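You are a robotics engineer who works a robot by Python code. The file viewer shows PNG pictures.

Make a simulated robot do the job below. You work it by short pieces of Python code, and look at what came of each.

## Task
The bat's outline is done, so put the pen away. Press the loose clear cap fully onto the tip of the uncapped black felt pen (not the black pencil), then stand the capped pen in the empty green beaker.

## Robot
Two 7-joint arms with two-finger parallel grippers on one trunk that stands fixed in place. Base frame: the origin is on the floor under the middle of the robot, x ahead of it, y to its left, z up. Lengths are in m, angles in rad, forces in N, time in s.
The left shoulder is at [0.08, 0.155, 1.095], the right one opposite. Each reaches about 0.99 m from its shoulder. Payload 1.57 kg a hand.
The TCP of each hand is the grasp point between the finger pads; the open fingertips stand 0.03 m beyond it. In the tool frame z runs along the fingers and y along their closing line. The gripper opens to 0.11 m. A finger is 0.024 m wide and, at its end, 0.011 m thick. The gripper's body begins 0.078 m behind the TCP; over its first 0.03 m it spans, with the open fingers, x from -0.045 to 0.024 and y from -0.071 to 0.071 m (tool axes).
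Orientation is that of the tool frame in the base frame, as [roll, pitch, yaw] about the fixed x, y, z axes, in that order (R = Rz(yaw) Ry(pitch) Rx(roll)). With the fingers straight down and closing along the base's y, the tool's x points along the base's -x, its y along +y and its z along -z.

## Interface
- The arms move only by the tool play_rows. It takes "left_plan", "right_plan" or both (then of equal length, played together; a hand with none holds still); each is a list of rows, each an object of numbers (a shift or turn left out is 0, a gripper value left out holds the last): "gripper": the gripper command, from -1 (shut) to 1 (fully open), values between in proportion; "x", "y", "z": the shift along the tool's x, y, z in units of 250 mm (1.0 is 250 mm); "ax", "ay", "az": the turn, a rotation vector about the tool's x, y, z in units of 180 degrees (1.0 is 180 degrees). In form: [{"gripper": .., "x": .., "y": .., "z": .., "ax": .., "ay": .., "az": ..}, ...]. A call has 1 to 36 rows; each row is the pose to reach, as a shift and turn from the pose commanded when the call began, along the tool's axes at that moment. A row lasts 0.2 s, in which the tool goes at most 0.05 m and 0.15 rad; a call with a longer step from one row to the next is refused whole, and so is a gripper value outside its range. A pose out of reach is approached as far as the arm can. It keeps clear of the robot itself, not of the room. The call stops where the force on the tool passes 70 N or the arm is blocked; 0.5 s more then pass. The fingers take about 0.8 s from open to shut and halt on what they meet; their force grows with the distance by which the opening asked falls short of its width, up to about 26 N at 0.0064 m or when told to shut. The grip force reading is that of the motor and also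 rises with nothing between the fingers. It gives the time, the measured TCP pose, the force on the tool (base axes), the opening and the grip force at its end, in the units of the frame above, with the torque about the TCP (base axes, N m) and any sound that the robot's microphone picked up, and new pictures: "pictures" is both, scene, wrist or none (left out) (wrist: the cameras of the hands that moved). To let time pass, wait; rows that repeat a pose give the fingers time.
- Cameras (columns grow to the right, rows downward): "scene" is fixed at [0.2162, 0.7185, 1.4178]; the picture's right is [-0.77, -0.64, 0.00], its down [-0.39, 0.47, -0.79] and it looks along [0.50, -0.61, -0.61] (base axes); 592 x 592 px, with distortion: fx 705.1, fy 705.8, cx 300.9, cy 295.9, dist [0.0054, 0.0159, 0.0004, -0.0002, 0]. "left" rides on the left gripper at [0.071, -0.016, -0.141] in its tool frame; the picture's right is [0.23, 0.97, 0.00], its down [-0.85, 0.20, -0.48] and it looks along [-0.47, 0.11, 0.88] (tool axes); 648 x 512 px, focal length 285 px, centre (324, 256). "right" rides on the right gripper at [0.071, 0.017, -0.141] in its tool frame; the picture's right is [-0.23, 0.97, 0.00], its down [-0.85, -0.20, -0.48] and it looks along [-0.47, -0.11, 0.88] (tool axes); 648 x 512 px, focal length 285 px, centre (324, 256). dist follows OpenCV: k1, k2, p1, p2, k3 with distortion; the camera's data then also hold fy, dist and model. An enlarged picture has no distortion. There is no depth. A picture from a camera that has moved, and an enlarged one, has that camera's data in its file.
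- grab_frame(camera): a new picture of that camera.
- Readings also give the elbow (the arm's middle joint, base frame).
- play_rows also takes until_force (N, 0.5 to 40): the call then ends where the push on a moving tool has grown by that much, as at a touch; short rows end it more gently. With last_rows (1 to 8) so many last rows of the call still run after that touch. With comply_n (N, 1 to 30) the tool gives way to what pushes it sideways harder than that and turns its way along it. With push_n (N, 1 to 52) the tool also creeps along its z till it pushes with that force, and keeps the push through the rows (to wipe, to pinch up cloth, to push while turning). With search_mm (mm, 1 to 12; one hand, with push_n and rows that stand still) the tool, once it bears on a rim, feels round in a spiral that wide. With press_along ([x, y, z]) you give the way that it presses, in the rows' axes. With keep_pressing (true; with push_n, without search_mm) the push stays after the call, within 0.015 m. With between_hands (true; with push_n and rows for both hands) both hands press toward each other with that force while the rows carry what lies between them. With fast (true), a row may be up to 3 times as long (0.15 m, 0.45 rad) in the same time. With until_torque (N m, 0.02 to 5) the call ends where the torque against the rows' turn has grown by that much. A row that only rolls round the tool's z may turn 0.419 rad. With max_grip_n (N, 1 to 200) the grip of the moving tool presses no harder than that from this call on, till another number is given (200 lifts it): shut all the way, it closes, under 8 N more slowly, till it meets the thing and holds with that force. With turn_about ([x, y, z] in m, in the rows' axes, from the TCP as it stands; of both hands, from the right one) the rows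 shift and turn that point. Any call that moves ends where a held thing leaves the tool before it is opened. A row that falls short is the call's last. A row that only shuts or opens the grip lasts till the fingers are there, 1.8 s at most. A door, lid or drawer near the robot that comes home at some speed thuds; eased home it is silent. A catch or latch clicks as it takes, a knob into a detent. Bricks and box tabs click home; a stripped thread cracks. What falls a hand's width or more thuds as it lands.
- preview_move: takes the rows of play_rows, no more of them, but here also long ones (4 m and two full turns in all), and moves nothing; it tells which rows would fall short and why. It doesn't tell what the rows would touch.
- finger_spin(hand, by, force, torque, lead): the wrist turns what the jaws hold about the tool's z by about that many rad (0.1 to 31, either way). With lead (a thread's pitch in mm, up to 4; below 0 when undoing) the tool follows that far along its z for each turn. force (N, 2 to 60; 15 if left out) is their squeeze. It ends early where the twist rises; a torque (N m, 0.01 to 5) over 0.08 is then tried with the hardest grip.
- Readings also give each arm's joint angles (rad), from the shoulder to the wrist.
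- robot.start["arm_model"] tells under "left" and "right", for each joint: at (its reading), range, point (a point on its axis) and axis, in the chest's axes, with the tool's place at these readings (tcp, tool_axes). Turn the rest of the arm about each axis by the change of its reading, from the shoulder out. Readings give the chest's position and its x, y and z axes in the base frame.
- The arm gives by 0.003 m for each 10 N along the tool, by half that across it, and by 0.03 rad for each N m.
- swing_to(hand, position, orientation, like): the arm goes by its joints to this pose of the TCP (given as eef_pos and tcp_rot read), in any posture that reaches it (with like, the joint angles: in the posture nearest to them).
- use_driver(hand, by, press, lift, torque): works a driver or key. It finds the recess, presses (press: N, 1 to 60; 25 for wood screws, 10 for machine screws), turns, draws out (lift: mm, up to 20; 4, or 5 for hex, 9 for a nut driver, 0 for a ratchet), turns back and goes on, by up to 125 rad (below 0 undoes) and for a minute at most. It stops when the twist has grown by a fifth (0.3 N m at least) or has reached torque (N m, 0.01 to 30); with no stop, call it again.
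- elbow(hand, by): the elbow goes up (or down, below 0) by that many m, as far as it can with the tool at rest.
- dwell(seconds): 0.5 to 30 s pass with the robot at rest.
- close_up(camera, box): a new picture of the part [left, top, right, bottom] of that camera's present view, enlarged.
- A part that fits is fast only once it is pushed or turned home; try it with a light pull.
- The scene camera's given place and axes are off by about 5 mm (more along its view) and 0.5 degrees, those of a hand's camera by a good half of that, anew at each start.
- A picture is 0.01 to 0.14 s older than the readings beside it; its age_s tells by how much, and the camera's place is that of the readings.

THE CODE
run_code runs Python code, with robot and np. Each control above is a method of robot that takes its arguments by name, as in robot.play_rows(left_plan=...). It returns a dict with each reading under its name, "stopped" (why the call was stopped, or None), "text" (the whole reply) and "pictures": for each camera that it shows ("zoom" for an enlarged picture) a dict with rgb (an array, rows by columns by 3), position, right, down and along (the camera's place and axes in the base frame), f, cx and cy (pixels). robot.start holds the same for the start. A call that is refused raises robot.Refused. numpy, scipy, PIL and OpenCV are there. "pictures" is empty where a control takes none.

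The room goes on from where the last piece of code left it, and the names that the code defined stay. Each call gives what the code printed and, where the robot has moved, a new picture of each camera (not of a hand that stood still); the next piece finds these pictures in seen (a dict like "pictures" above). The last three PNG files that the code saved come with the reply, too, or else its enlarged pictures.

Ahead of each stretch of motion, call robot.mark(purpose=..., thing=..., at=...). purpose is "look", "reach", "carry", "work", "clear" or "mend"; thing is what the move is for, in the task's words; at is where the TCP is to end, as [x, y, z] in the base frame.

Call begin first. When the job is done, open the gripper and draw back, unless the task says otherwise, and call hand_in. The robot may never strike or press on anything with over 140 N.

Request:
begin()

```text
The code runs in /workdir/runs/start0.
time_s: 0.0
left_eef_pos: [0.5676, 0.3484, 1.149]
left_tcp_rot: [3.141, -0.003, -3.141]
left_ft_force: [0.0, 0.1, -0.3]
left_wrist_torque: [-0.03, 0.0, 0.0]
left_gripper_width: 0.11
left_grip_force: 0.1
left_joint angles: [0.255, 0.309, -0.044, 1.473, -0.145, 1.314, -0.262]
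left_elbow: [0.232, 0.2556, 1.4456]
right_eef_pos: [0.5099, -0.0573, 1.1062]
right_tcp_rot: [3.141, -0.001, -3.141]
right_ft_force: [0.6, -0.6, -0.2]
right_wrist_torque: [-0.01, -0.01, -0.01]
right_gripper_width: 0.1101
right_grip_force: 0.0
right_joint angles: [-0.291, 0.223, 0.021, 1.857, -0.176, 1.114, 0.393]
right_elbow: [0.1994, -0.1774, 1.4665]
chest position: [0.0823, 0.0002, 1.0948]
chest axes: [[1.0, 0.0, -0.003], [0.0, 1.0, -0.0006], [0.003, 0.0006, 1.0]]
at 0 s; pictures: scene, right, left
```

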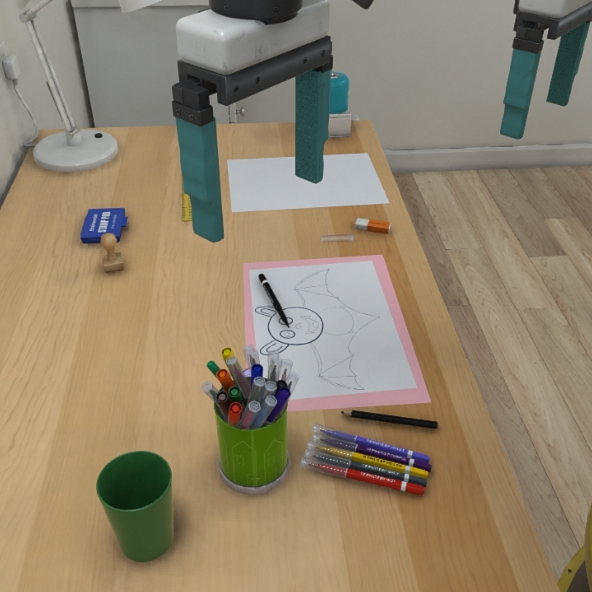

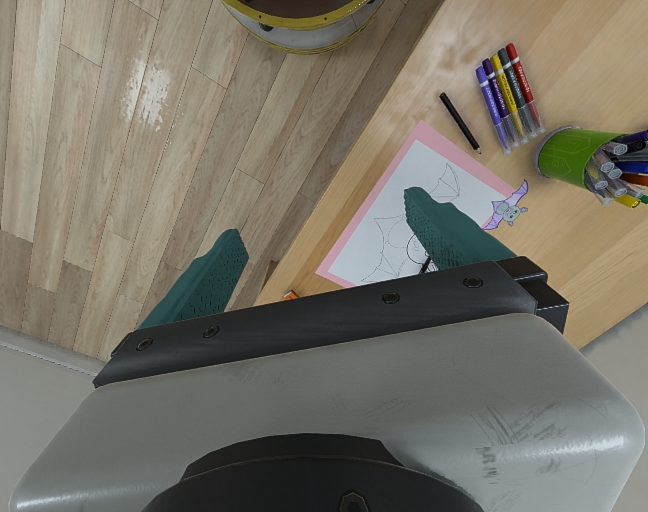

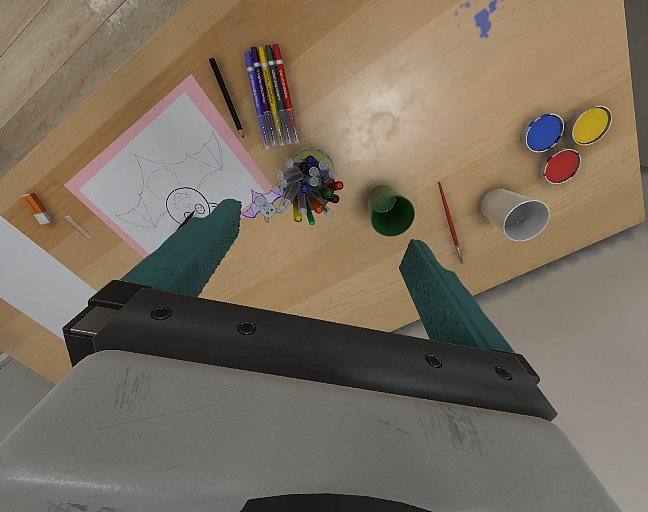

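```python
from PIL import Image
print(robot.start.keys())
for k,v in robot.start['pictures'].items():
    print(k,{a:b for a,b in v.items() if a!='rgb'})
print(robot.start['arm_model'])
def zoom(cam,box):
    r=robot.close_up(camera=cam,box=box)
    p=r['pictures']['zoom']
    return p
z1=zoom('scene',[230,250,330,350])
z2=zoom('scene',[300,190,400,290])
z3=zoom('left',[20,180,120,260])
for i,z in enumerate([z1,z2,z3]):
    print({a:b for a,b in z.items() if a!='rgb'},z['rgb'].shape)
    Image.fromarray(z['rgb']).save(f'z{i}.png')
```

```text
dict_keys(['stopped', 'text', 'time_s', 'left_eef_pos', 'left_tcp_rot', 'left_ft_force', 'left_wrist_torque', 'left_gripper_width', 'left_grip_force', 'left_joint angles', 'left_elbow', 'right_eef_pos', 'right_tcp_rot', 'right_ft_force', 'right_wrist_torque', 'right_gripper_width', 'right_grip_force', 'right_joint angles', 'right_elbow', 'chest position', 'chest axes', 'pictures', 'arm_model'])
scene {'position': array([0.2162, 0.7185, 1.4178]), 'right': array([-0.7708, -0.6371,  0.    ]), 'down': array([-0.3917,  0.4739, -0.7887]), 'along': array([ 0.5024, -0.6079, -0.6148]), 'f': 705.1, 'cx': 300.9, 'cy': 295.9, 'fy': 705.8, 'dist': array([ 0.0054,  0.0159,  0.0004, -0.0002,  0.    ]), 'model': 'radial', 'age_s': 0.045}
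right {'position': array([ 0.4391, -0.0414,  1.2468]), 'right': array([ 0.2262,  0.9741, -0.0017]), 'down': array([ 0.8552, -0.1978,  0.479 ]), 'along': array([ 0.4663, -0.1098, -0.8778]), 'f': 285.3, 'cx': 324.0, 'cy': 256.0, 'age_s': 0.038}
left {'position': array([0.497 , 0.3305, 1.2914]), 'right': array([-2.256e-01,  9.742e-01,  9.000e-04]), 'down': array([0.8555, 0.1977, 0.4786]), 'along': array([ 0.4661,  0.1088, -0.878 ]), 'f': 285.3, 'cx': 324.0, 'cy': 256.0, 'age_s': 0.037}
{'left': {'at': [0.25447, 0.3084, -0.04328, 1.47358, -0.14399, 1.31371, -0.26215], 'range': [[-2.25147, 2.25147], [-1.46608, 2.05949], [-2.56563, 2.56563], [0.03491, 2.56563], [-2.86234, 2.86234], [-2.00713, 2.00713], [-3.00197, 3.00197]], 'point': [[-0.0028, 0.1305, -0.1477], [-0.0032, 0.1544, 0.0004], [0.031, 0.181, 0.1098], [0.146, 0.2521, 0.3518], [0.2579, 0.2879, 0.361], [0.4791, 0.3472, 0.3019], [0.4794, 0.3472, 0.2319]], 'axis': [[-0.0029, 0.1587, 0.9873], [-0.2514, 0.9555, -0.1544], [-0.291, -0.2267, -0.9295], [-0.291, 0.9465, -0.1398], [-0.9353, -0.2507, 0.2496], [-0.2591, 0.9659, -0.0007], [-0.0049, -0.0006, 1.0]], 'slides': [False, False, False, False, False, False, False], 'tcp': [0.4803, 0.3473, 0.0589], 'tool_axes': [[-1.0, 0.0, -0.0049], [0.0, 1.0, 0.0006], [0.0049, 0.0006, -1.0]]}, 'right': {'at': [-0.29112, 0.22375, 0.02059, 1.85773, -0.17558, 1.11387, 0.39287], 'range': [[-2.25147, 2.25147], [-1.46608, 2.05949], [-2.56563, 2.56563], [0.03491, 2.56563], [-2.86234, 2.86234], [-2.00713, 2.00713], [-3.00197, 3.00197]], 'point': [[-0.0028, -0.1317, -0.1478], [-0.0032, -0.1556, 0.0003], [0.0214, -0.1666, 0.1148], [0.1148, -0.1794, 0.3755], [0.2251, -0.1409, 0.361], [0.4217, -0.0596, 0.2577], [0.4221, -0.0595, 0.1877]], 'axis': [[0.0029, 0.1599, -0.9871], [-0.2874, 0.9456, 0.1523],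 [0.2097, -0.093, 0.9733], [-0.3066, 0.939, 0.1558], [0.8312, 0.3439, -0.4369], [-0.3829, 0.9238, -0.0013], [0.0049, 0.0006, -1.0]], 'slides': [False, False, False, False, False, False, False], 'tcp': [0.4229, -0.0594, 0.0147], 'tool_axes': [[-1.0, -0.0001, -0.0049], [-0.0001, 1.0, 0.0006], [0.0049, 0.0006, -1.0]]}}
{'position': array([0.2162, 0.7185, 1.4178]), 'right': array([-0.7708, -0.6371,  0.    ]), 'down': array([-0.3917,  0.4739, -0.7887]), 'along': array([ 0.5024, -0.6079, -0.6148]), 'f': 4173.7, 'cx': 419.7, 'cy': 271.6, 'age_s': 0.045} (592, 592, 3)
{'position': array([0.2162, 0.7185, 1.4178]), 'right': array([-0.7708, -0.6371,  0.    ]), 'down': array([-0.3917,  0.4739, -0.7887]), 'along': array([ 0.5024, -0.6079, -0.6148]), 'f': 4173.7, 'cx': 5.3, 'cy': 626.4, 'age_s': 0.045} (592, 592, 3)
{'position': array([0.497 , 0.3305, 1.2914]), 'right': array([-2.256e-01,  9.742e-01,  9.000e-04]), 'down': array([0.8555, 0.1977, 0.4786]), 'along': array([ 0.4661,  0.1088, -0.878 ]), 'f': 1826.1, 'cx': 1949.6, 'cy': 486.4, 'age_s': 0.037} (512, 648, 3)
at 0 s; pictures: z0.png, z1.png, z2.png
```

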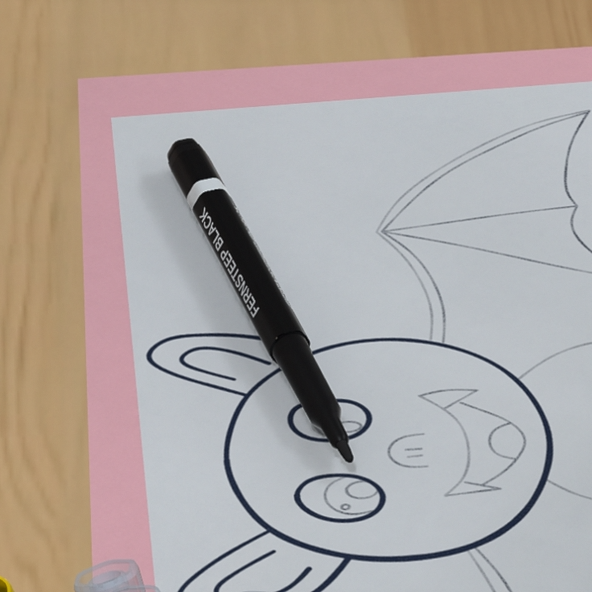

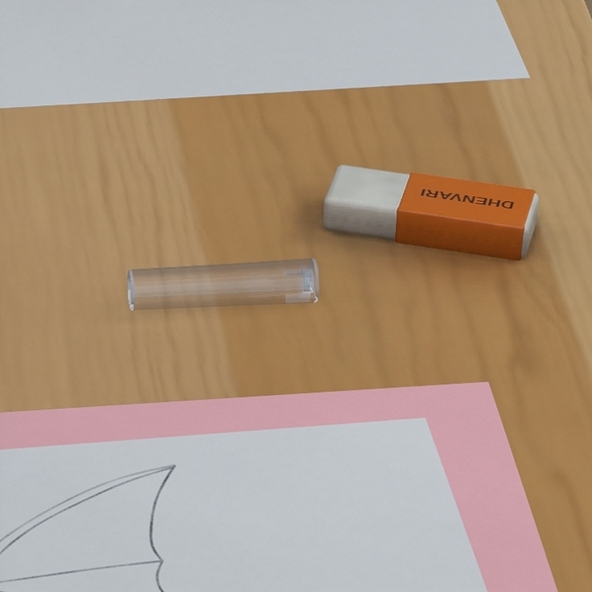

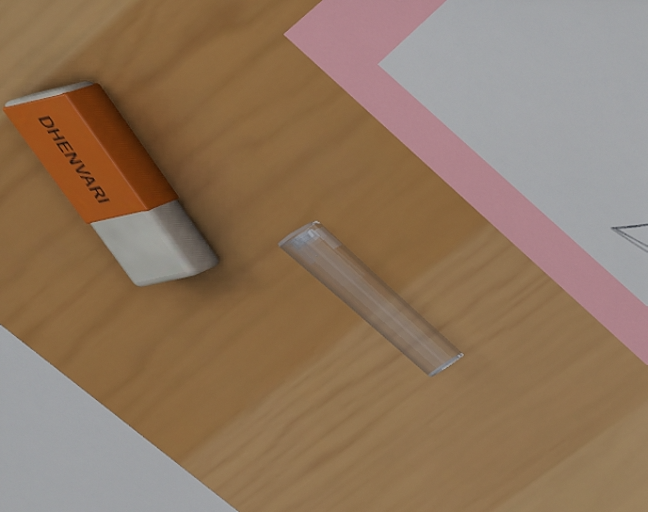

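```python
import cv2
from scipy.spatial.transform import Rotation as Rot
np.set_printoptions(precision=4,suppress=True)
def ray(c,u,v):
    fy=c.get('fy',c['f'])
    if 'dist' in c:
        K=np.array([[c['f'],0,c['cx']],[0,fy,c['cy']],[0,0,1]])
        x,y=cv2.undistortPoints(np.array([[[u,v]]],float),K,np.array(c['dist']))[0,0]
    else:
        x=(u-c['cx'])/c['f'];y=(v-c['cy'])/fy
    d=np.array(c['along'])+x*np.array(c['right'])+y*np.array(c['down'])
    return np.array(c['position']),d/np.linalg.norm(d)
def tri(*rs):
    A=np.zeros((3,3));b=np.zeros(3)
    for o,d in rs:
        M=np.eye(3)-np.outer(d,d);A+=M;b+=M@o
    p=np.linalg.solve(A,b)
    return p,[np.linalg.norm(np.cross(p-o,d)) for o,d in rs]
def onz(c,u,v,z):
    o,d=ray(c,u,v);return o+d*(z-o[2])/d[2]
def proj(c,p):
    q=np.array(p)-c['position'];w=q@c['along']
    return np.array([c['cx']+c['f']*(q@c['right'])/w,c['cy']+c.get('fy',c['f'])*(q@c['down'])/w])
print(tri(ray(z2,488,382),ray(z3,285,35)))
print(tri(ray(z2,427,418),ray(z3,379,66)))
print('wing',tri(ray(z2,175,465),ray(z3,612,228)))
print('cap closed',tri(ray(z2,317,281),ray(z3,298,233)))
print('cap open',tri(ray(z2,130,290),ray(z3,447,365)))
z4=zoom('scene',[290,390,450,550])
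z5=zoom('left',[190,30,330,160])
z6=zoom('scene',[80,430,220,570])
for i,z in enumerate([z4,z5,z6]):
    Image.fromarray(z['rgb']).save(f'z{i}.png')
```

```text
(array([ 0.7569, -0.1494,  0.7185]), [np.float64(0.006042042387304491), np.float64(0.006042042387304568)])
(array([ 0.7596, -0.1211,  0.72  ]), [np.float64(0.006446142369772375), np.float64(0.00644614236977222)])
wing (array([ 0.796 , -0.0495,  0.7273]), [np.float64(0.005828248728285231), np.float64(0.005828248728285295)])
cap closed (array([ 0.8201, -0.1493,  0.7286]), [np.float64(0.00636608506596621), np.float64(0.006366085065966262)])
cap open (array([ 0.8553, -0.1038,  0.7345]), [np.float64(0.005964036382791876), np.float64(0.005964036382791727)])
at 0 s; pictures: z0.png, z1.png, z2.png
```

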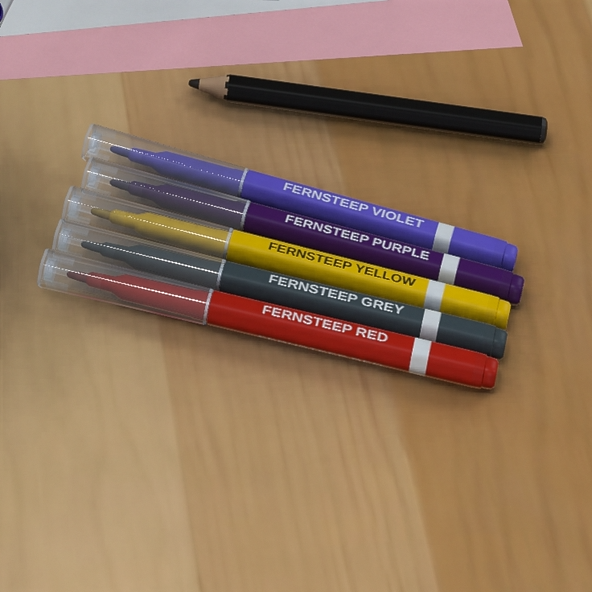

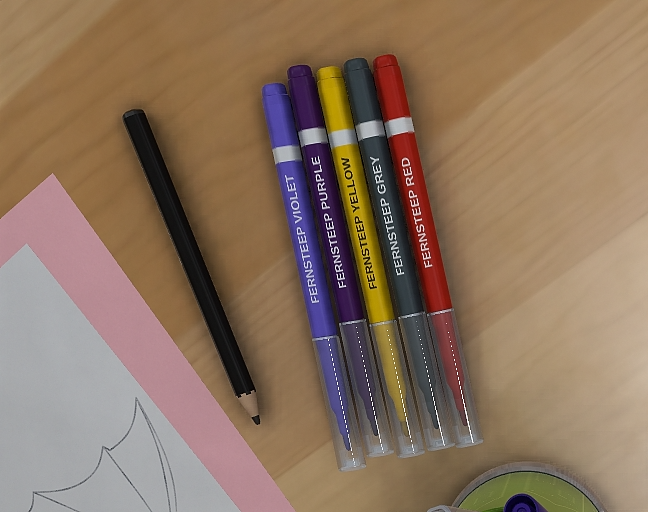

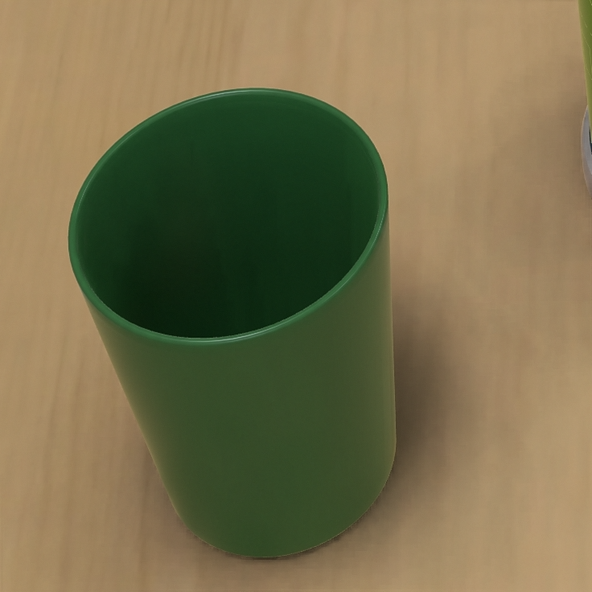

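```python
z7=zoom('right',[400,30,560,170])
z8=zoom('right',[270,190,450,320])
z9=zoom('scene',[230,230,450,450])
for i,z in enumerate([z7,z8,z9]):
    Image.fromarray(z['rgb']).save(f'z{i}.png')
```

```text
at 0 s; pictures: z0.png, z1.png, z2.png
```

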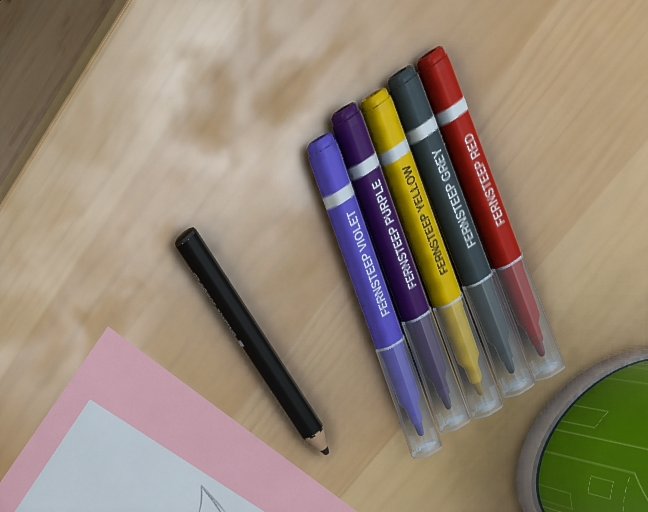

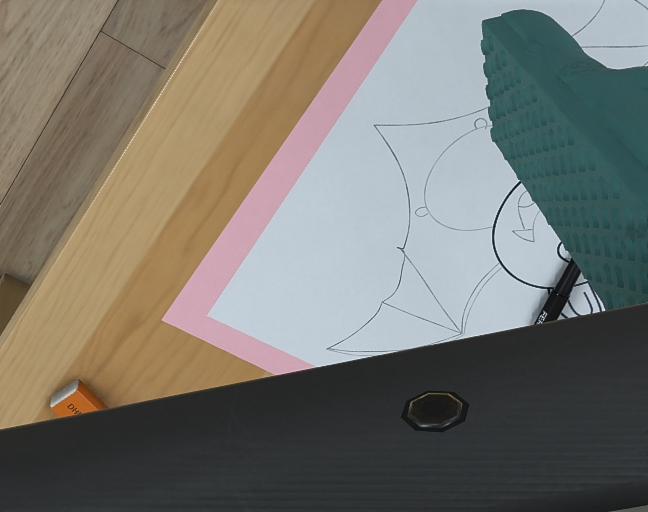

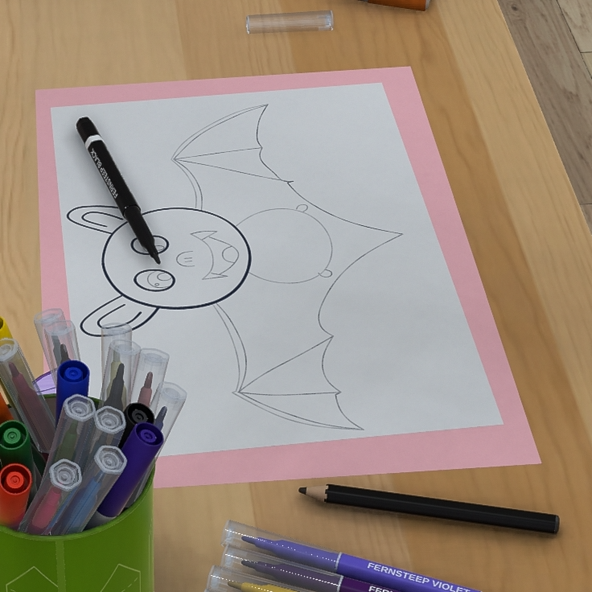

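```python
z10=zoom('left',[50,60,290,260])
z11=zoom('left',[340,165,440,250])
z12=zoom('scene',[315,220,360,255])
for i,z in enumerate([z10,z11,z12]):
    Image.fromarray(z['rgb']).save(f'z{i}.png')
```

```text
at 0 s; pictures: z0.png, z1.png, z2.png
```

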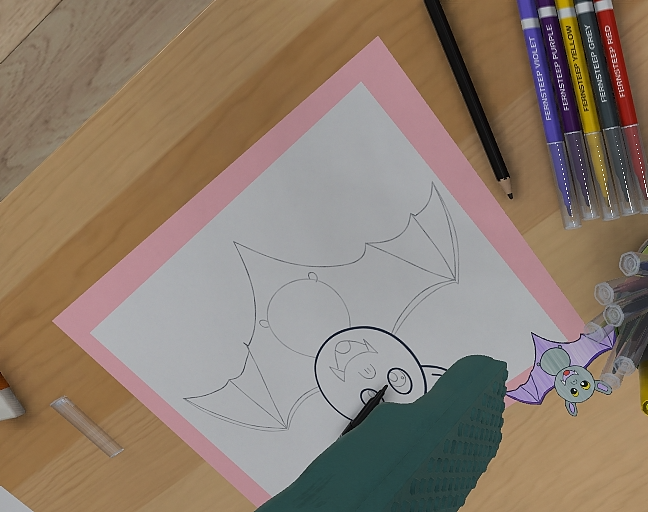

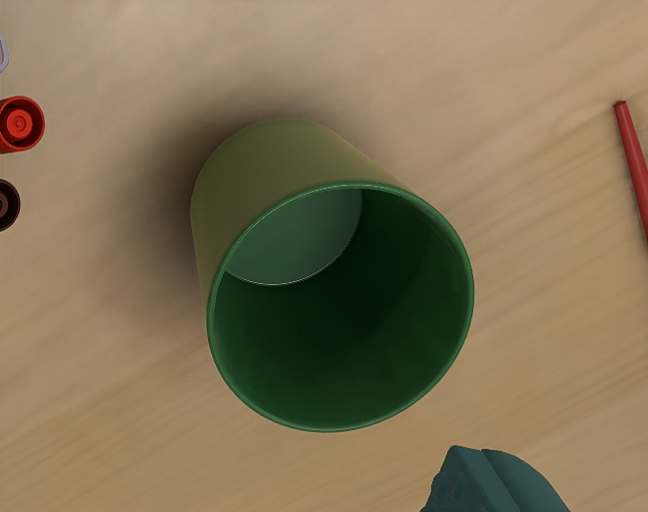

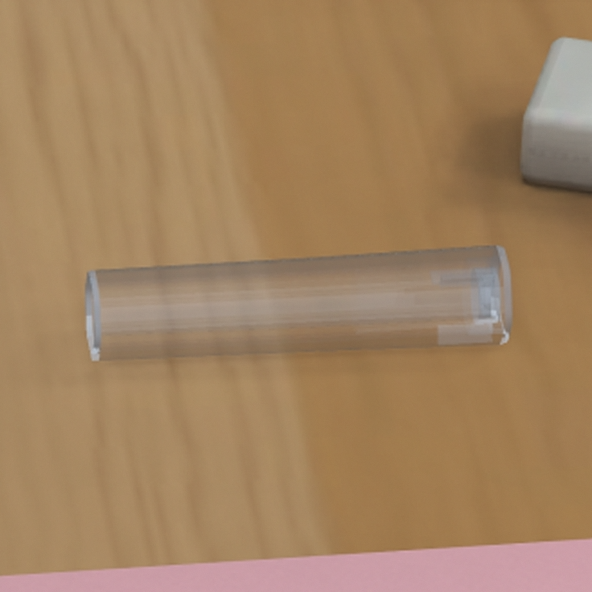

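```python
from scipy.optimize import least_squares
camname={}
for z,n in [(z1,'scene'),(z2,'scene'),(z3,'left'),(z4,'scene'),(z5,'left'),(z6,'scene'),(z7,'right'),(z8,'right'),(z9,'scene'),(z10,'left'),(z11,'left'),(z12,'scene')]:
    z['name']=n
for n in ['scene','left','right']: robot.start['pictures'][n]['name']=n
obs={
'A':[(z2,488,382),(z3,285,35),(z8,162,320)],
'B':[(z2,427,418),(z3,379,66),(z8,207,316)],
'C':[(z4,522,46),(z5,53,173),(z7,108,326)],
'D':[(z5,26,243),(z7,90,400),(z9,503,424)],
'E':[(z2,175,465),(z3,612,228),(z8,327,349)],
'F':[(z5,137,398),(z7,201,485),(z9,364,429)],
'G':[(z8,374,125),(z9,403,234),(z10,234,241)],
'H':[(z1,380,232),(z8,462,333),(z10,287,429)],
'I':[(z9,238,393),(z10,457,282)],
'_pencil':[(z4,188,83),(z5,258,425),(z7,328,455)],
'_pentip':[(z1,351,462),(z10,386,385)],
}
CAL={n:np.zeros(6) for n in ['scene','left','right']}
def corr(c,cal=None):
    cal=CAL if cal is None else cal
    d=cal[c['name']]
    M=np.array([c['right'],c['down'],c['along']]).T
    U,S,Vt=np.linalg.svd(M);M=U@Vt
    M2=M@Rot.from_rotvec(d[3:]).as_matrix()
    o=dict(c);o['position']=np.array(c['position'])+M@d[:3]
    o['right'],o['down'],o['along']=M2.T
    return o
def bundle(obs,extra=None):
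    keys=list(obs)
    p0=np.array([tri(*[ray(c,u,v) for c,u,v in obs[k]])[0] for k in keys])
    def unpack(x):
        return {n:x[6*i:6*i+6] for i,n in enumerate(['scene','left','right'])},x[18],x[19:].reshape(-1,3)
    def res(x):
        cal,zt,P=unpack(x);r=[]
        for k,p in zip(keys,P):
            for c,u,v in obs[k]:
                r+=list((proj(corr(c,cal),p)-[u,v])/max(1.0,c['f']*0.0006))
            if k[0]!='_': r.append((p[2]-zt)/0.0003)
        r+=list(cal['scene']/[.004,.004,.007,.006,.006,.006])
        for n in ['left','right']: r+=list(cal[n]/[.002,.002,.003,.0035,.0035,.0035])
        if extra: r+=list(extra(cal,zt))
        return np.array(r)
    s=least_squares(res,np.r_[np.zeros(18),0.73,p0.ravel()],x_scale=0.01)
    cal,zt,P=unpack(s.x)
    cov=np.linalg.inv(s.jac.T@s.jac)
    print('cost',s.cost,'zt',zt,'+-',np.sqrt(cov[18,18]))
    for n in cal: print(n,cal[n])
    return cal,zt,dict(zip(keys,P))
CAL,zt,P=bundle(obs)
for k in P: print(k,P[k])
print('paper',np.linalg.norm(P['A']-P['C']),np.linalg.norm(P['B']-P['D']))
r=0.006
pt=onz(corr(z1),351,462,zt+r);pb=onz(corr(z1),181,146,zt+r);ps=onz(corr(z1),290,347,zt+r)
print('pen',pt,ps,pb,np.linalg.norm(pt-pb),np.linalg.norm(pt-ps))
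for zz,a,b in [(z2,(317,281),(130,290)),(z3,(298,233),(447,365))]:
    cc=onz(corr(zz),*a,zt+r);co=onz(corr(zz),*b,zt+r);print('cap',cc,co,np.linalg.norm(cc-co))
print('cap dia',np.array([91,99])/z12['f']*((cc-z12['position'])@z12['along']))
print('pen dia',41/z1['f']*((ps-z12['position'])@z12['along']))
a=onz(corr(z5),385,55,zt+r);b=onz(corr(z5),440,311,zt+r);c=onz(corr(z5),470,444,zt+r);d=onz(corr(z5),466,428,zt+r)
print('red',np.linalg.norm(a-b),np.linalg.norm(c-b),np.linalg.norm(d-b))
```

```text
cost 10.409866902755383 zt 0.7289784905043525 +- 0.0044950971302497155
scene [-0.0021 -0.0008  0.001  -0.0008 -0.0057 -0.0067]
left [ 0.0007 -0.002  -0.0004  0.0037  0.0007 -0.0015]
right [-0.0001  0.0017  0.0002 -0.0027 -0.0009  0.0058]
A [ 0.7528 -0.1356  0.7289]
B [ 0.7564 -0.1091  0.7289]
C [0.5053 0.1066 0.7289]
D [0.5343 0.0959 0.729 ]
E [ 0.7961 -0.0443  0.7291]
F [0.5858 0.1451 0.729 ]
G [0.6596 0.0053 0.729 ]
H [0.8043 0.0367 0.729 ]
I [0.6513 0.1658 0.729 ]
_pencil [0.5841 0.2018 0.7333]
_pentip [0.7459 0.1168 0.7319]
paper 0.34637045545153317 0.302182121352159
pen [0.7437 0.1196 0.735 ] [0.7858 0.0951 0.735 ] [0.8672 0.0484 0.735 ] 0.14256848583851478 0.04868475740070556
cap [ 0.8171 -0.1386  0.735 ] [ 0.8566 -0.0989  0.735 ] 0.05595388630368353
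cap [ 0.8175 -0.1389  0.735 ] [ 0.8561 -0.0994  0.735 ] 0.055233120554447804
cap dia [0.0122 0.0133]
pen dia 0.010657668102599575
red 0.0928181353125331 0.05577382554747883 0.04872095947732922
at 0 s; pictures: none, as the robot has not moved
```

```python
def zoom(cam,box):
    p=robot.close_up(camera=cam,box=[float(b) for b in box])['pictures']['zoom'];p['name']=cam;return p
def Rm(rpy): return Rot.from_euler('xyz',rpy).as_matrix()
S=robot.start
f1=zoom('scene',[170,90,340,260]);f2=zoom('scene',[490,50,590,150])
def drawpts(z,pts,col=(255,0,0)):
    im=z['rgb'].copy();c=corr(z)
    for p in pts:
        u,v=proj(c,p);cv2.circle(im,(int(round(u)),int(round(v))),2,col,-1)
    return im
def fpts(p,R,w):
    return [np.array(p)+R@[x,s*y,z] for x in(-.012,.012) for s in(-1,1) for y in (w/2,w/2+.011) for z in (0.03,0)]
Image.fromarray(drawpts(f1,fpts(S['left_eef_pos'],Rm(S['left_tcp_rot']),.11))).save('z0.png')
Image.fromarray(drawpts(f2,fpts(S['right_eef_pos'],Rm(S['right_tcp_rot']),.11))).save('z1.png')
rim_s=[(68,240),(85,185),(130,130),(190,98),(255,88),(320,100),(368,138),(388,195),(372,250),(330,297),(270,331),(200,343),(135,331),(88,293)]
rim_l=[(206,320),(218,268),(260,215),(310,188),(355,181),(410,192),(455,230),(475,290),(460,355),(410,408),(330,433),(265,420),(222,378)]
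def res(x):
    r=[]
    for z,pts in [(z6,rim_s),(z11,rim_l)]:
        for u,v in pts: r.append(np.linalg.norm(onz(corr(z),u,v,x[2])[:2]-x[:2])-x[3])
    return r
s=least_squares(res,[.63,.47,.83,.037]);print('rim',s.x,np.std(s.fun))
RIM=s.x
base=[onz(corr(z6),u,v,zt) for u,v in [(190,530),(225,551),(270,557),(320,544),(365,514),(393,465)]]+[onz(corr(z11),u,v,zt) for u,v in [(191,205),(205,165),(240,131),(285,117),(325,125)]]
base=np.array(base)
s=least_squares(lambda x:np.linalg.norm(base[:,:2]-x[:2],axis=1)-x[2],[.63,.47,.03]);print('base',s.x,np.std(s.fun))
sc=corr(S['pictures']['scene']);lc=corr(S['pictures']['left'])
print('pen cup base',onz(sc,253,466,zt),'white cup',onz(lc,500,207,zt),'brush',onz(lc,440,182,zt),onz(lc,461,263,zt),'paints',onz(lc,540,135,zt+.01))
print('cup pens',[onz(lc,u,v,zt+.145) for u,v in [(343,186),(330,214),(311,225),(278,176),(325,165)]])
```

```text
rim [0.6355 0.4838 0.8321 0.0375] 0.00042807605665828657
base [0.6355 0.4843 0.0282] 0.0005205276911100254
pen cup base [0.6144 0.3367 0.729 ] white cup [0.5975 0.7255 0.729 ] brush [0.5779 0.5845 0.729 ] [0.7375 0.7071 0.729 ] paints [0.4578 0.7195 0.739 ]
cup pens [array([0.5942, 0.3829, 0.874 ]), array([0.6405, 0.3745, 0.874 ]), array([0.665 , 0.3498, 0.874 ]), array([0.6015, 0.2878, 0.874 ]), array([0.5712, 0.3503, 0.874 ])]
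at 0 s; pictures: z0.png, z1.png
```

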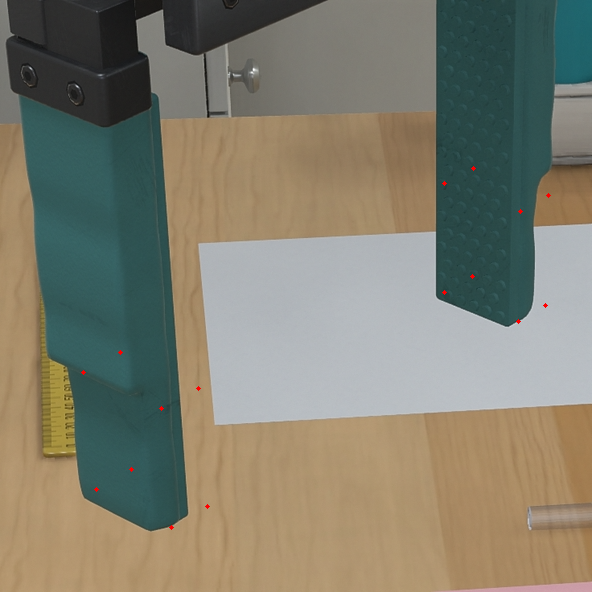

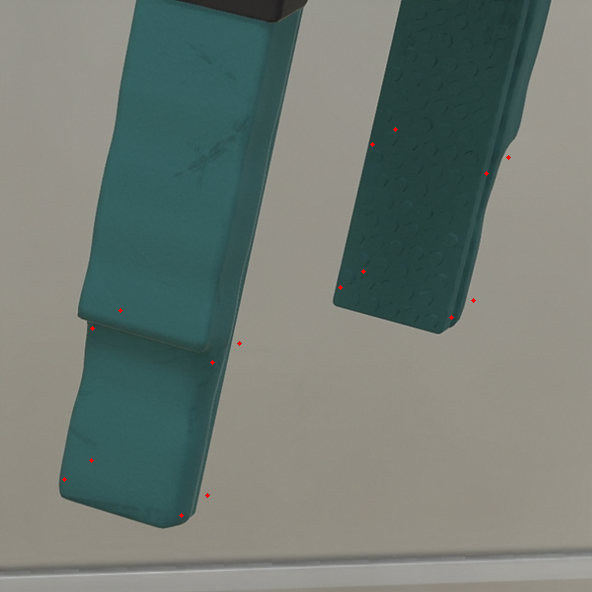

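```python
g1=zoom('left',[200,180,276,240]);g2=zoom('left',[380,225,456,285]);g3=zoom('right',[195,215,271,275]);g4=zoom('right',[380,175,456,235])
LP=fpts(S['left_eef_pos'],Rm(S['left_tcp_rot']),.11);RP=fpts(S['right_eef_pos'],Rm(S['right_tcp_rot']),.11)
Image.fromarray(np.hstack([drawpts(g1,LP),drawpts(g2,LP)])).save('z0.png')
Image.fromarray(np.hstack([drawpts(g3,RP),drawpts(g4,RP)])).save('z1.png')
for h in ['left','right']:
    c=S['pictures'][h];R=Rm(S[h+'_tcp_rot']);print(R.T@(c['position']-S[h+'_eef_pos']),R.T@c['right'],R.T@c['down'],R.T@c['along'])
r=robot.grab_frame(camera='left');print(r['text'])
```

```text
[ 0.071  -0.0178 -0.1422] [0.225  0.9743 0.0004] [-0.8542  0.1975 -0.481 ] [-0.4688  0.108   0.8767]
[ 0.0709  0.016  -0.1405] [-0.2268  0.974   0.0021] [-0.8546 -0.198  -0.48  ] [-0.4671 -0.1106  0.8773]
taken
at 0 s; pictures: z0.png, z1.png
```

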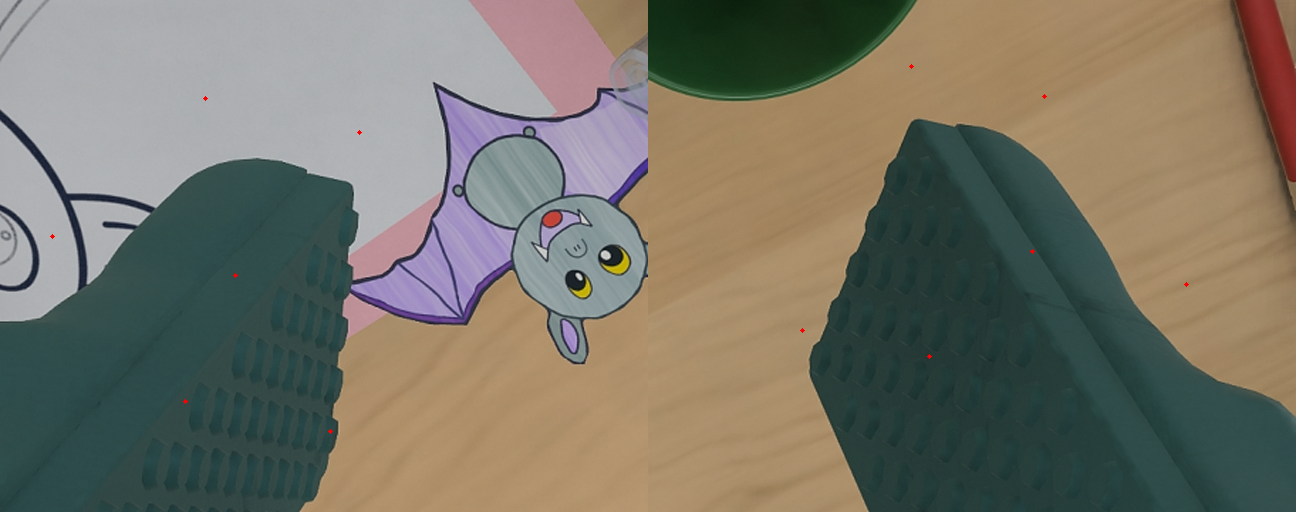

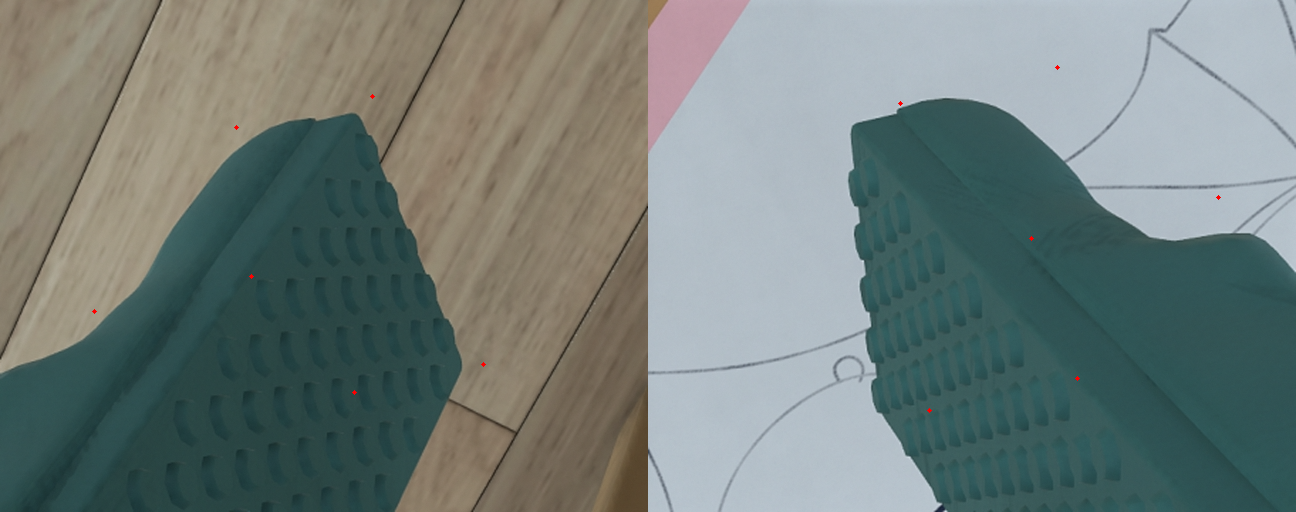

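```python
def tp(h,x,y,z=0.03): return np.array(S[h+'_eef_pos'])+Rm(S[h+'_tcp_rot'])@[x,y,z]
known=[(f1,436,297,tp('left',-.012,-.055)),(f1,508,327,tp('left',.012,-.055)),(f1,188,516,tp('left',.012,.055)),
(f2,332,304,tp('right',-.012,-.055)),(f2,442,335,tp('right',.012,-.055)),(f2,196,515,tp('right',.012,.055)),
(g1,355,181,tp('left',.012,-.0555)),(g1,316,498,tp('left',-.012,-.0555)),(g2,266,118,tp('left',.012,.0555)),(g2,161,372,tp('left',-.012,.0555)),
(g3,357,111,tp('right',.012,-.0555)),(g3,463,364,tp('right',-.012,-.0555)),(g4,202,122,tp('right',.012,.0555)),(g4,240,425,tp('right',-.012,.0555))]
def extra(cal,zt):
    r=[]
    for c,u,v,p in known:
        cc=corr(c,cal);w=(p-cc['position'])@cc['along']
        r+=list((proj(cc,p)-[u,v])*w/c['f']/0.0015)
    return r
CAL,zt,P=bundle(obs,extra)
print(np.array(extra(CAL,zt))*1.5)
r=0.0055
pt=onz(corr(z1),351,462,zt+r);pb=onz(corr(z1),181,146,zt+r);ps=onz(corr(z1),290,347,zt+r)
print('pen',pt,ps,pb,np.linalg.norm(pt-pb),np.linalg.norm(pt-ps))
for zz,a,b in [(z2,(317,281),(130,290)),(z3,(298,233),(447,365))]:
    cc=onz(corr(zz),*a,zt+.006);co=onz(corr(zz),*b,zt+.006);print('cap',cc,co,np.linalg.norm(cc-co))
s=least_squares(res,[.63,.47,.83,.037]);print('rim',s.x,np.std(s.fun));RIM=s.x

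AM=S['arm_model'];CP=np.array(S['chest position']);CA=np.array(S['chest axes']).T
def fk(h,q,full=False):
    m=AM[h];T=np.eye(4);pts=[]
    for i in range(7):
        a=np.array(m['axis'][i]);a=a/np.linalg.norm(a);p=np.array(m['point'][i])
        pts.append(CP+CA@(T[:3,:3]@p+T[:3,3]))
        Ri=Rot.from_rotvec(a*(q[i]-m['at'][i])).as_matrix();Ti=np.eye(4);Ti[:3,:3]=Ri;Ti[:3,3]=p-Ri@p;T=T@Ti
    p=CP+CA@(T[:3,:3]@m['tcp']+T[:3,3]);R=CA@T[:3,:3]@np.array(m['tool_axes']).T
    return (p,R,pts) if full else (p,R)
def ik(h,p,R,q0):
    rg=np.array(AM[h]['range'])
    def f(q):
        a,b=fk(h,q);return np.r_[(a-p)*1000,Rot.from_matrix(b@R.T).as_rotvec()*300,(q-q0)*0.5]
    s=least_squares(f,q0,bounds=(rg[:,0],rg[:,1]));return s.x,np.linalg.norm(s.fun[:6])
def unit(v): v=np.array(v,float);return v/np.linalg.norm(v)
def Ry(a): return Rot.from_rotvec([0,a,0]).as_matrix()
def frame(xd,zd):
    x=unit(xd);z=unit(np.array(zd)-x*(x@zd));return np.array([x,np.cross(z,x),z]).T
d2r=np.pi/180
dp=unit(pt-pb);dc=unit(co-cc)
TL=12*d2r;TR=15*d2r
RL=frame(dp,[0,0,-1.])@Ry(-TL);RR=frame(-dc,[0,0,-1.])@Ry(-TR)
print(RL,RR)
gl=pb+dp*0.027;gr=cc+dc*0.018
qL,e=ik('left',gl-RL[:,2]*.028,RL,np.array(S['left_joint angles']));print(qL,e)
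qR,e=ik('right',gr-RR[:,2]*.028,RR,np.array(S['right_joint angles']));print(qR,e)
```

```text
cost 17.346965487747738 zt 0.7374618559962771 +- 0.0021046622867285144
scene [-0.0003 -0.0029  0.0045 -0.0001 -0.0039 -0.01  ]
left [ 0.0011 -0.0051 -0.002   0.0042 -0.0015 -0.0038]
right [ 0.0018  0.0014 -0.0031 -0.0006 -0.0002  0.0045]
[-0.5725  0.5986 -0.1295  0.6175  1.0249 -0.2098 -0.0815 -0.6177  0.1285
 -0.702   0.3341 -0.8961  0.3619 -0.2424  1.1383 -2.0679 -0.2256 -0.4635
 -0.4829 -0.118  -0.341  -0.0637 -0.0625  0.7839  1.1     0.1182  0.5824
 -0.0754]
pen [0.7375 0.1206 0.743 ] [0.7791 0.0964 0.743 ] [0.8595 0.0504 0.743 ] 0.140791559482083 0.048083067525693766
cap [ 0.8103 -0.1346  0.7435] [ 0.8491 -0.0951  0.7435] 0.05535076756681329
cap [ 0.8106 -0.1347  0.7435] [ 0.8486 -0.0956  0.7435] 0.05454879265958061
rim [0.6305 0.4803 0.8377 0.037 ] 0.00029204065775813846
[[-0.848   0.4984  0.1802]
 [ 0.4875  0.8669 -0.1036]
 [-0.2079  0.     -0.9781]] [[-0.6733 -0.717   0.1804]
 [-0.6926  0.6971  0.1856]
 [-0.2588  0.     -0.9659]]
[-0.0406  1.3502  0.0769  0.7577 -0.1817  0.863  -0.3792] 0.002869688051010886
[ 0.1545  1.2898  0.2721  0.892  -0.2973  0.8095 -0.7263] 0.003944606317622955
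at 0 s; pictures: none, as the robot has not moved
```

```python
from scipy.spatial.transform import Slerp
from scipy.interpolate import PchipInterpolator
R0=np.diag([-1.,1,-1])
CMD={h:(np.array(S[h+'_eef_pos']),R0.copy()) for h in['left','right']}
GR={'left':0.11,'right':0.11}
def gcmd(w): return float(np.clip(2*w/0.11-1,-1,1))
def torows(h,poses,grips=None):
    p0,Rc=CMD[h];rows=[]
    for i,(p,R) in enumerate(poses):
        d=Rc.T@(p-p0)/0.25;a=Rot.from_matrix(Rc.T@R).as_rotvec()/np.pi
        row=dict(zip(['x','y','z','ax','ay','az'],map(float,np.r_[d,a])))
        if grips is not None and grips[i] is not None: row['gripper']=gcmd(grips[i])
        rows.append(row)
    return rows
def ease(n,k=0.25):
    t=np.arange(1,n+1)/n;v=1/(1-k)
    return np.where(t<k,v*t*t/(2*k),np.where(t>1-k,1-v*(1-t)**2/(2*k),v*(t-k/2)))
def bez(ctrl,s):
    c=[np.array(x,float) for x in ctrl]
    while len(c)>1: c=[a*(1-s)+b*s for a,b in zip(c,c[1:])]
    return c[0]
def slerp(Ra,Rb,s): return Ra@Rot.from_rotvec(Rot.from_matrix(Ra.T@Rb).as_rotvec()*s).as_matrix()
def path(h,ctrl,R1,n,r0=0,r1=1):
    p0,Rc=CMD[h];ctrl=[p0]+list(ctrl)
    ss=np.linspace(0,1,200);pp=np.array([bez(ctrl,s) for s in ss]);L=np.r_[0,np.cumsum(np.linalg.norm(np.diff(pp,axis=0),axis=1))]+ss*1e-9
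    return [(bez(ctrl,np.interp(s*L[-1],L,ss)),slerp(Rc,R1,np.clip((s-r0)/(r1-r0),0,1))) for s in ease(n)]
def steps(h,poses):
    a=[CMD[h]]+poses
    return max(np.linalg.norm(x[0]-y[0]) for x,y in zip(a,a[1:])),max(Rot.from_matrix(x[1].T@y[1]).magnitude() for x,y in zip(a,a[1:]))
def play(L=None,Rr=None,gl=None,gr=None,preview=False,**kw):
    global last
    args={}
    if L is not None: args['left_plan']=torows('left',L,gl)
    if Rr is not None: args['right_plan']=torows('right',Rr,gr)
    if preview:
        if L is not None: print('L steps',steps('left',L))
        if Rr is not None: print('R steps',steps('right',Rr))
        print(robot.preview_move(**args)['text']);return
    last=robot.play_rows(**args,**kw)
    if L is not None: CMD['left']=L[-1]
    if Rr is not None: CMD['right']=Rr[-1]
    print(last['text'])
    for h in CMD: print(h,'meas-cmd',np.array(last[h+'_eef_pos'])-CMD[h][0],Rot.from_matrix(Rm(last[h+'_tcp_rot'])@CMD[h][1].T).as_rotvec())
    return last
TR=17*d2r
RR=frame(-dc,[0,0,-1.])@Ry(-TR)
def grasp_tcp(g,R,t,zt,clear=0.001):
    tipc=np.array([g[0],g[1],zt+clear+0.012*np.sin(t)])
    return tipc-R[:,2]*0.03
lat=np.cross([0,0,1],dc)
for u,v in [(323,229),(522,260),(397,242)]:
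    e=onz(corr(z2),u,v,zt)-cc;print('eraser along,lat',e@dc,e@lat)
preL=grasp_tcp(gl,RL,TL,zt)-RL[:,2]*0.045
preR=grasp_tcp(gr,RR,TR,zt)-RR[:,2]*0.045
n=15
PL=path('left',[preL-RL[:,2]*0.13,preL],RL,n,0,.85);PR=path('right',[preR-RR[:,2]*0.13,preR],RR,n,0,.85)
GL=list(np.interp(np.arange(n),[2,11],[.11,.036]));GRr=list(np.interp(np.arange(n),[2,11],[.11,.034]))
print(preL,preR)
play(PL,PR,GL,GRr,preview=True)
```

```text
eraser along,lat -0.008139627663355322 -0.03685920647457068
eraser along,lat -0.06468836880045968 -0.014472828819993616
eraser along,lat -0.02916284413065073 -0.02767342489057441
[0.8226 0.0716 0.8143] [ 0.8078 -0.1376  0.8137]
L steps (np.float64(0.04564946307897387), 0.058703418143129495)
R steps (np.float64(0.03892997383301878), 0.08888768035113705)
every row is in reach
at 0 s; pictures: scene
```

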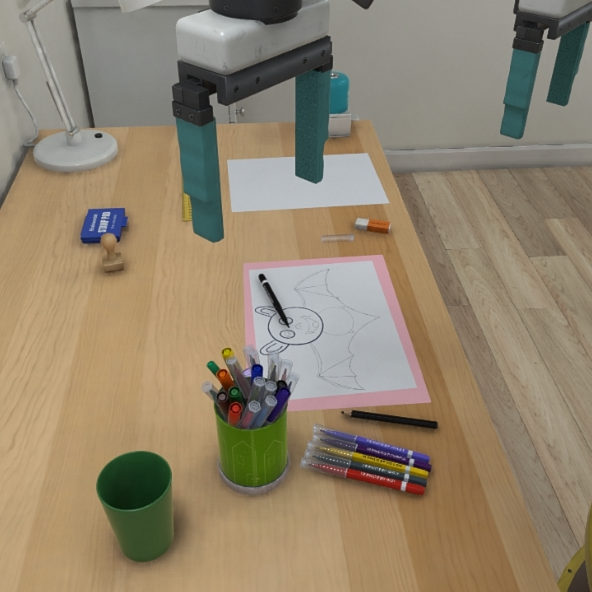

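```python
robot.mark(purpose="reach",thing="black felt pen (left hand) and loose clear cap (right hand)",at=list(map(float,preL)))
r1=play(PL,PR,GL,GRr)
```

```text
time_s: 4.2
left_eef_pos: [0.8223, 0.0718, 0.8167]
left_tcp_rot: [-3.14, 0.206, 2.616]
left_ft_force: [-0.7, 0.5, 0.0]
left_wrist_torque: [0.02, 0.03, 0.04]
left_gripper_width: 0.0355
left_grip_force: 0.0
left_joint angles: [-0.028, 1.206, 0.112, 0.923, -0.227, 0.846, -0.344]
left_elbow: [0.4607, 0.1555, 1.1978]
right_eef_pos: [0.8056, -0.1396, 0.8152]
right_tcp_rot: [3.139, 0.296, -2.341]
right_ft_force: [-0.2, -0.4, 0.1]
right_wrist_torque: [0.01, 0.0, 0.0]
right_gripper_width: 0.0339
right_grip_force: 0.0
right_joint angles: [0.171, 1.133, 0.229, 1.077, -0.194, 0.749, -0.784]
right_elbow: [0.4478, -0.231, 1.2187]
left joints allow a turn about the tool's z of: [2.967, -3.84]
right joints allow a turn about the tool's z of: [4.363, -2.618]
chest position: [0.0848, -0.0003, 1.0953]
chest axes: [[1.0, 0.0, -0.0045], [0.0, 1.0, 0.0003], [0.0045, -0.0003, 1.0]]
left meas-cmd [-0.0003  0.0002  0.0024] [ 0.0004  0.0038 -0.0041]
right meas-cmd [-0.0022 -0.002   0.0015] [0.0012 0.0023 0.0019]
at 4 s; pictures: scene, right, left
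```

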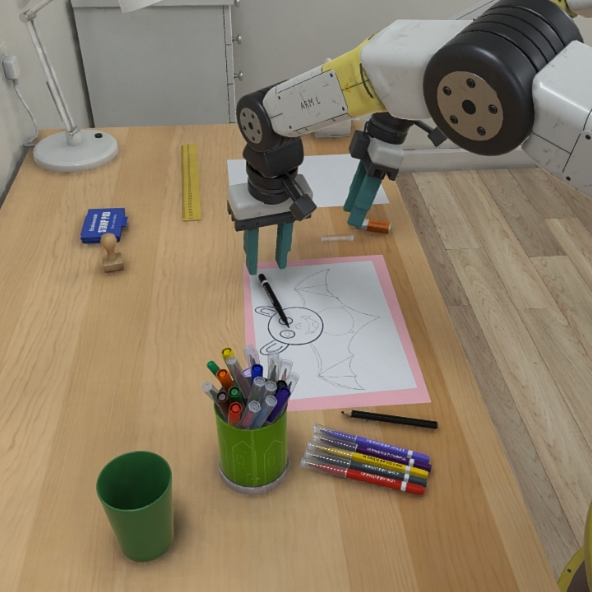

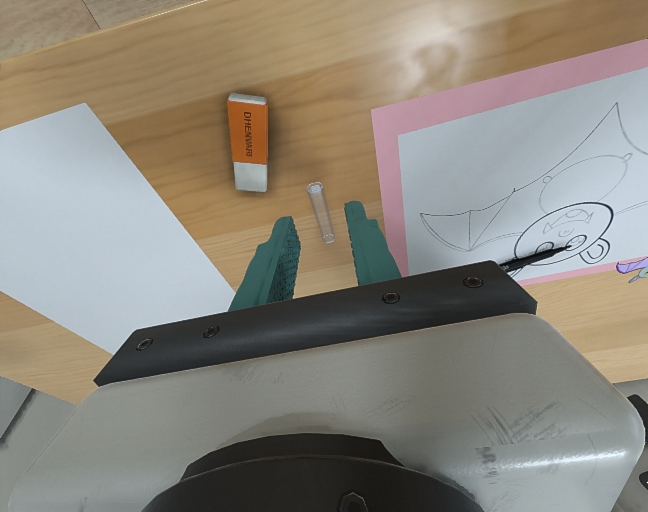

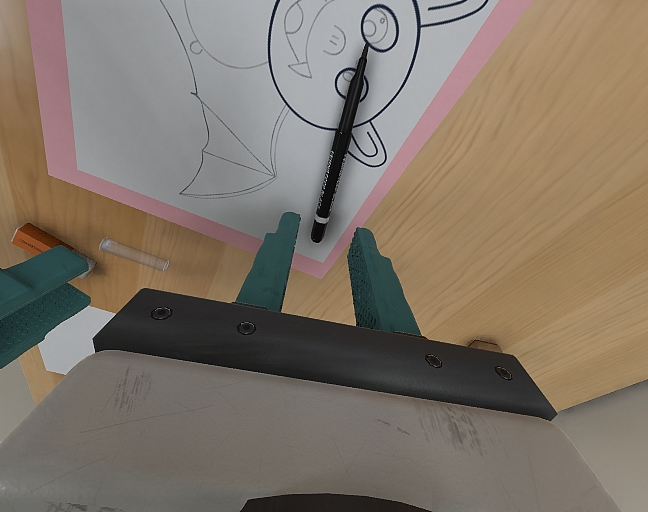

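```python
for h in ['left','right']:
    c=seen[h];R=Rm(r1[h+'_tcp_rot']);print(R.T@(c['position']-r1[h+'_eef_pos']),R.T@c['right'],R.T@c['down'],R.T@c['along'])
h1=zoom('left',[160,30,480,283]);h2=zoom('left',[20,140,210,290]);h3=zoom('right',[260,170,374,260]);h4=zoom('right',[360,80,630,293])
h5=zoom('scene',[225,215,305,295]);h6=zoom('scene',[315,175,395,255])
Image.fromarray(np.hstack([h1['rgb'],h2['rgb']])).save('z0.png')
Image.fromarray(np.hstack([h3['rgb'],h4['rgb']])).save('z1.png')
Image.fromarray(np.hstack([drawpts(h5,fpts(r1['left_eef_pos'],Rm(r1['left_tcp_rot']),.0355)),drawpts(h6,fpts(r1['right_eef_pos'],Rm(r1['right_tcp_rot']),.0339))])).save('z2.png')
```

```text
[ 0.0715 -0.0188 -0.1405] [ 0.2294  0.9733 -0.0032] [-0.8549  0.2    -0.4788] [-0.4655  0.1126  0.8779]
[ 0.0699  0.0158 -0.1415] [-0.2265  0.9741 -0.0004] [-0.8558 -0.1992 -0.4772] [-0.4649 -0.1076  0.8788]
at 4 s; pictures: z0.png, z1.png, z2.png
```

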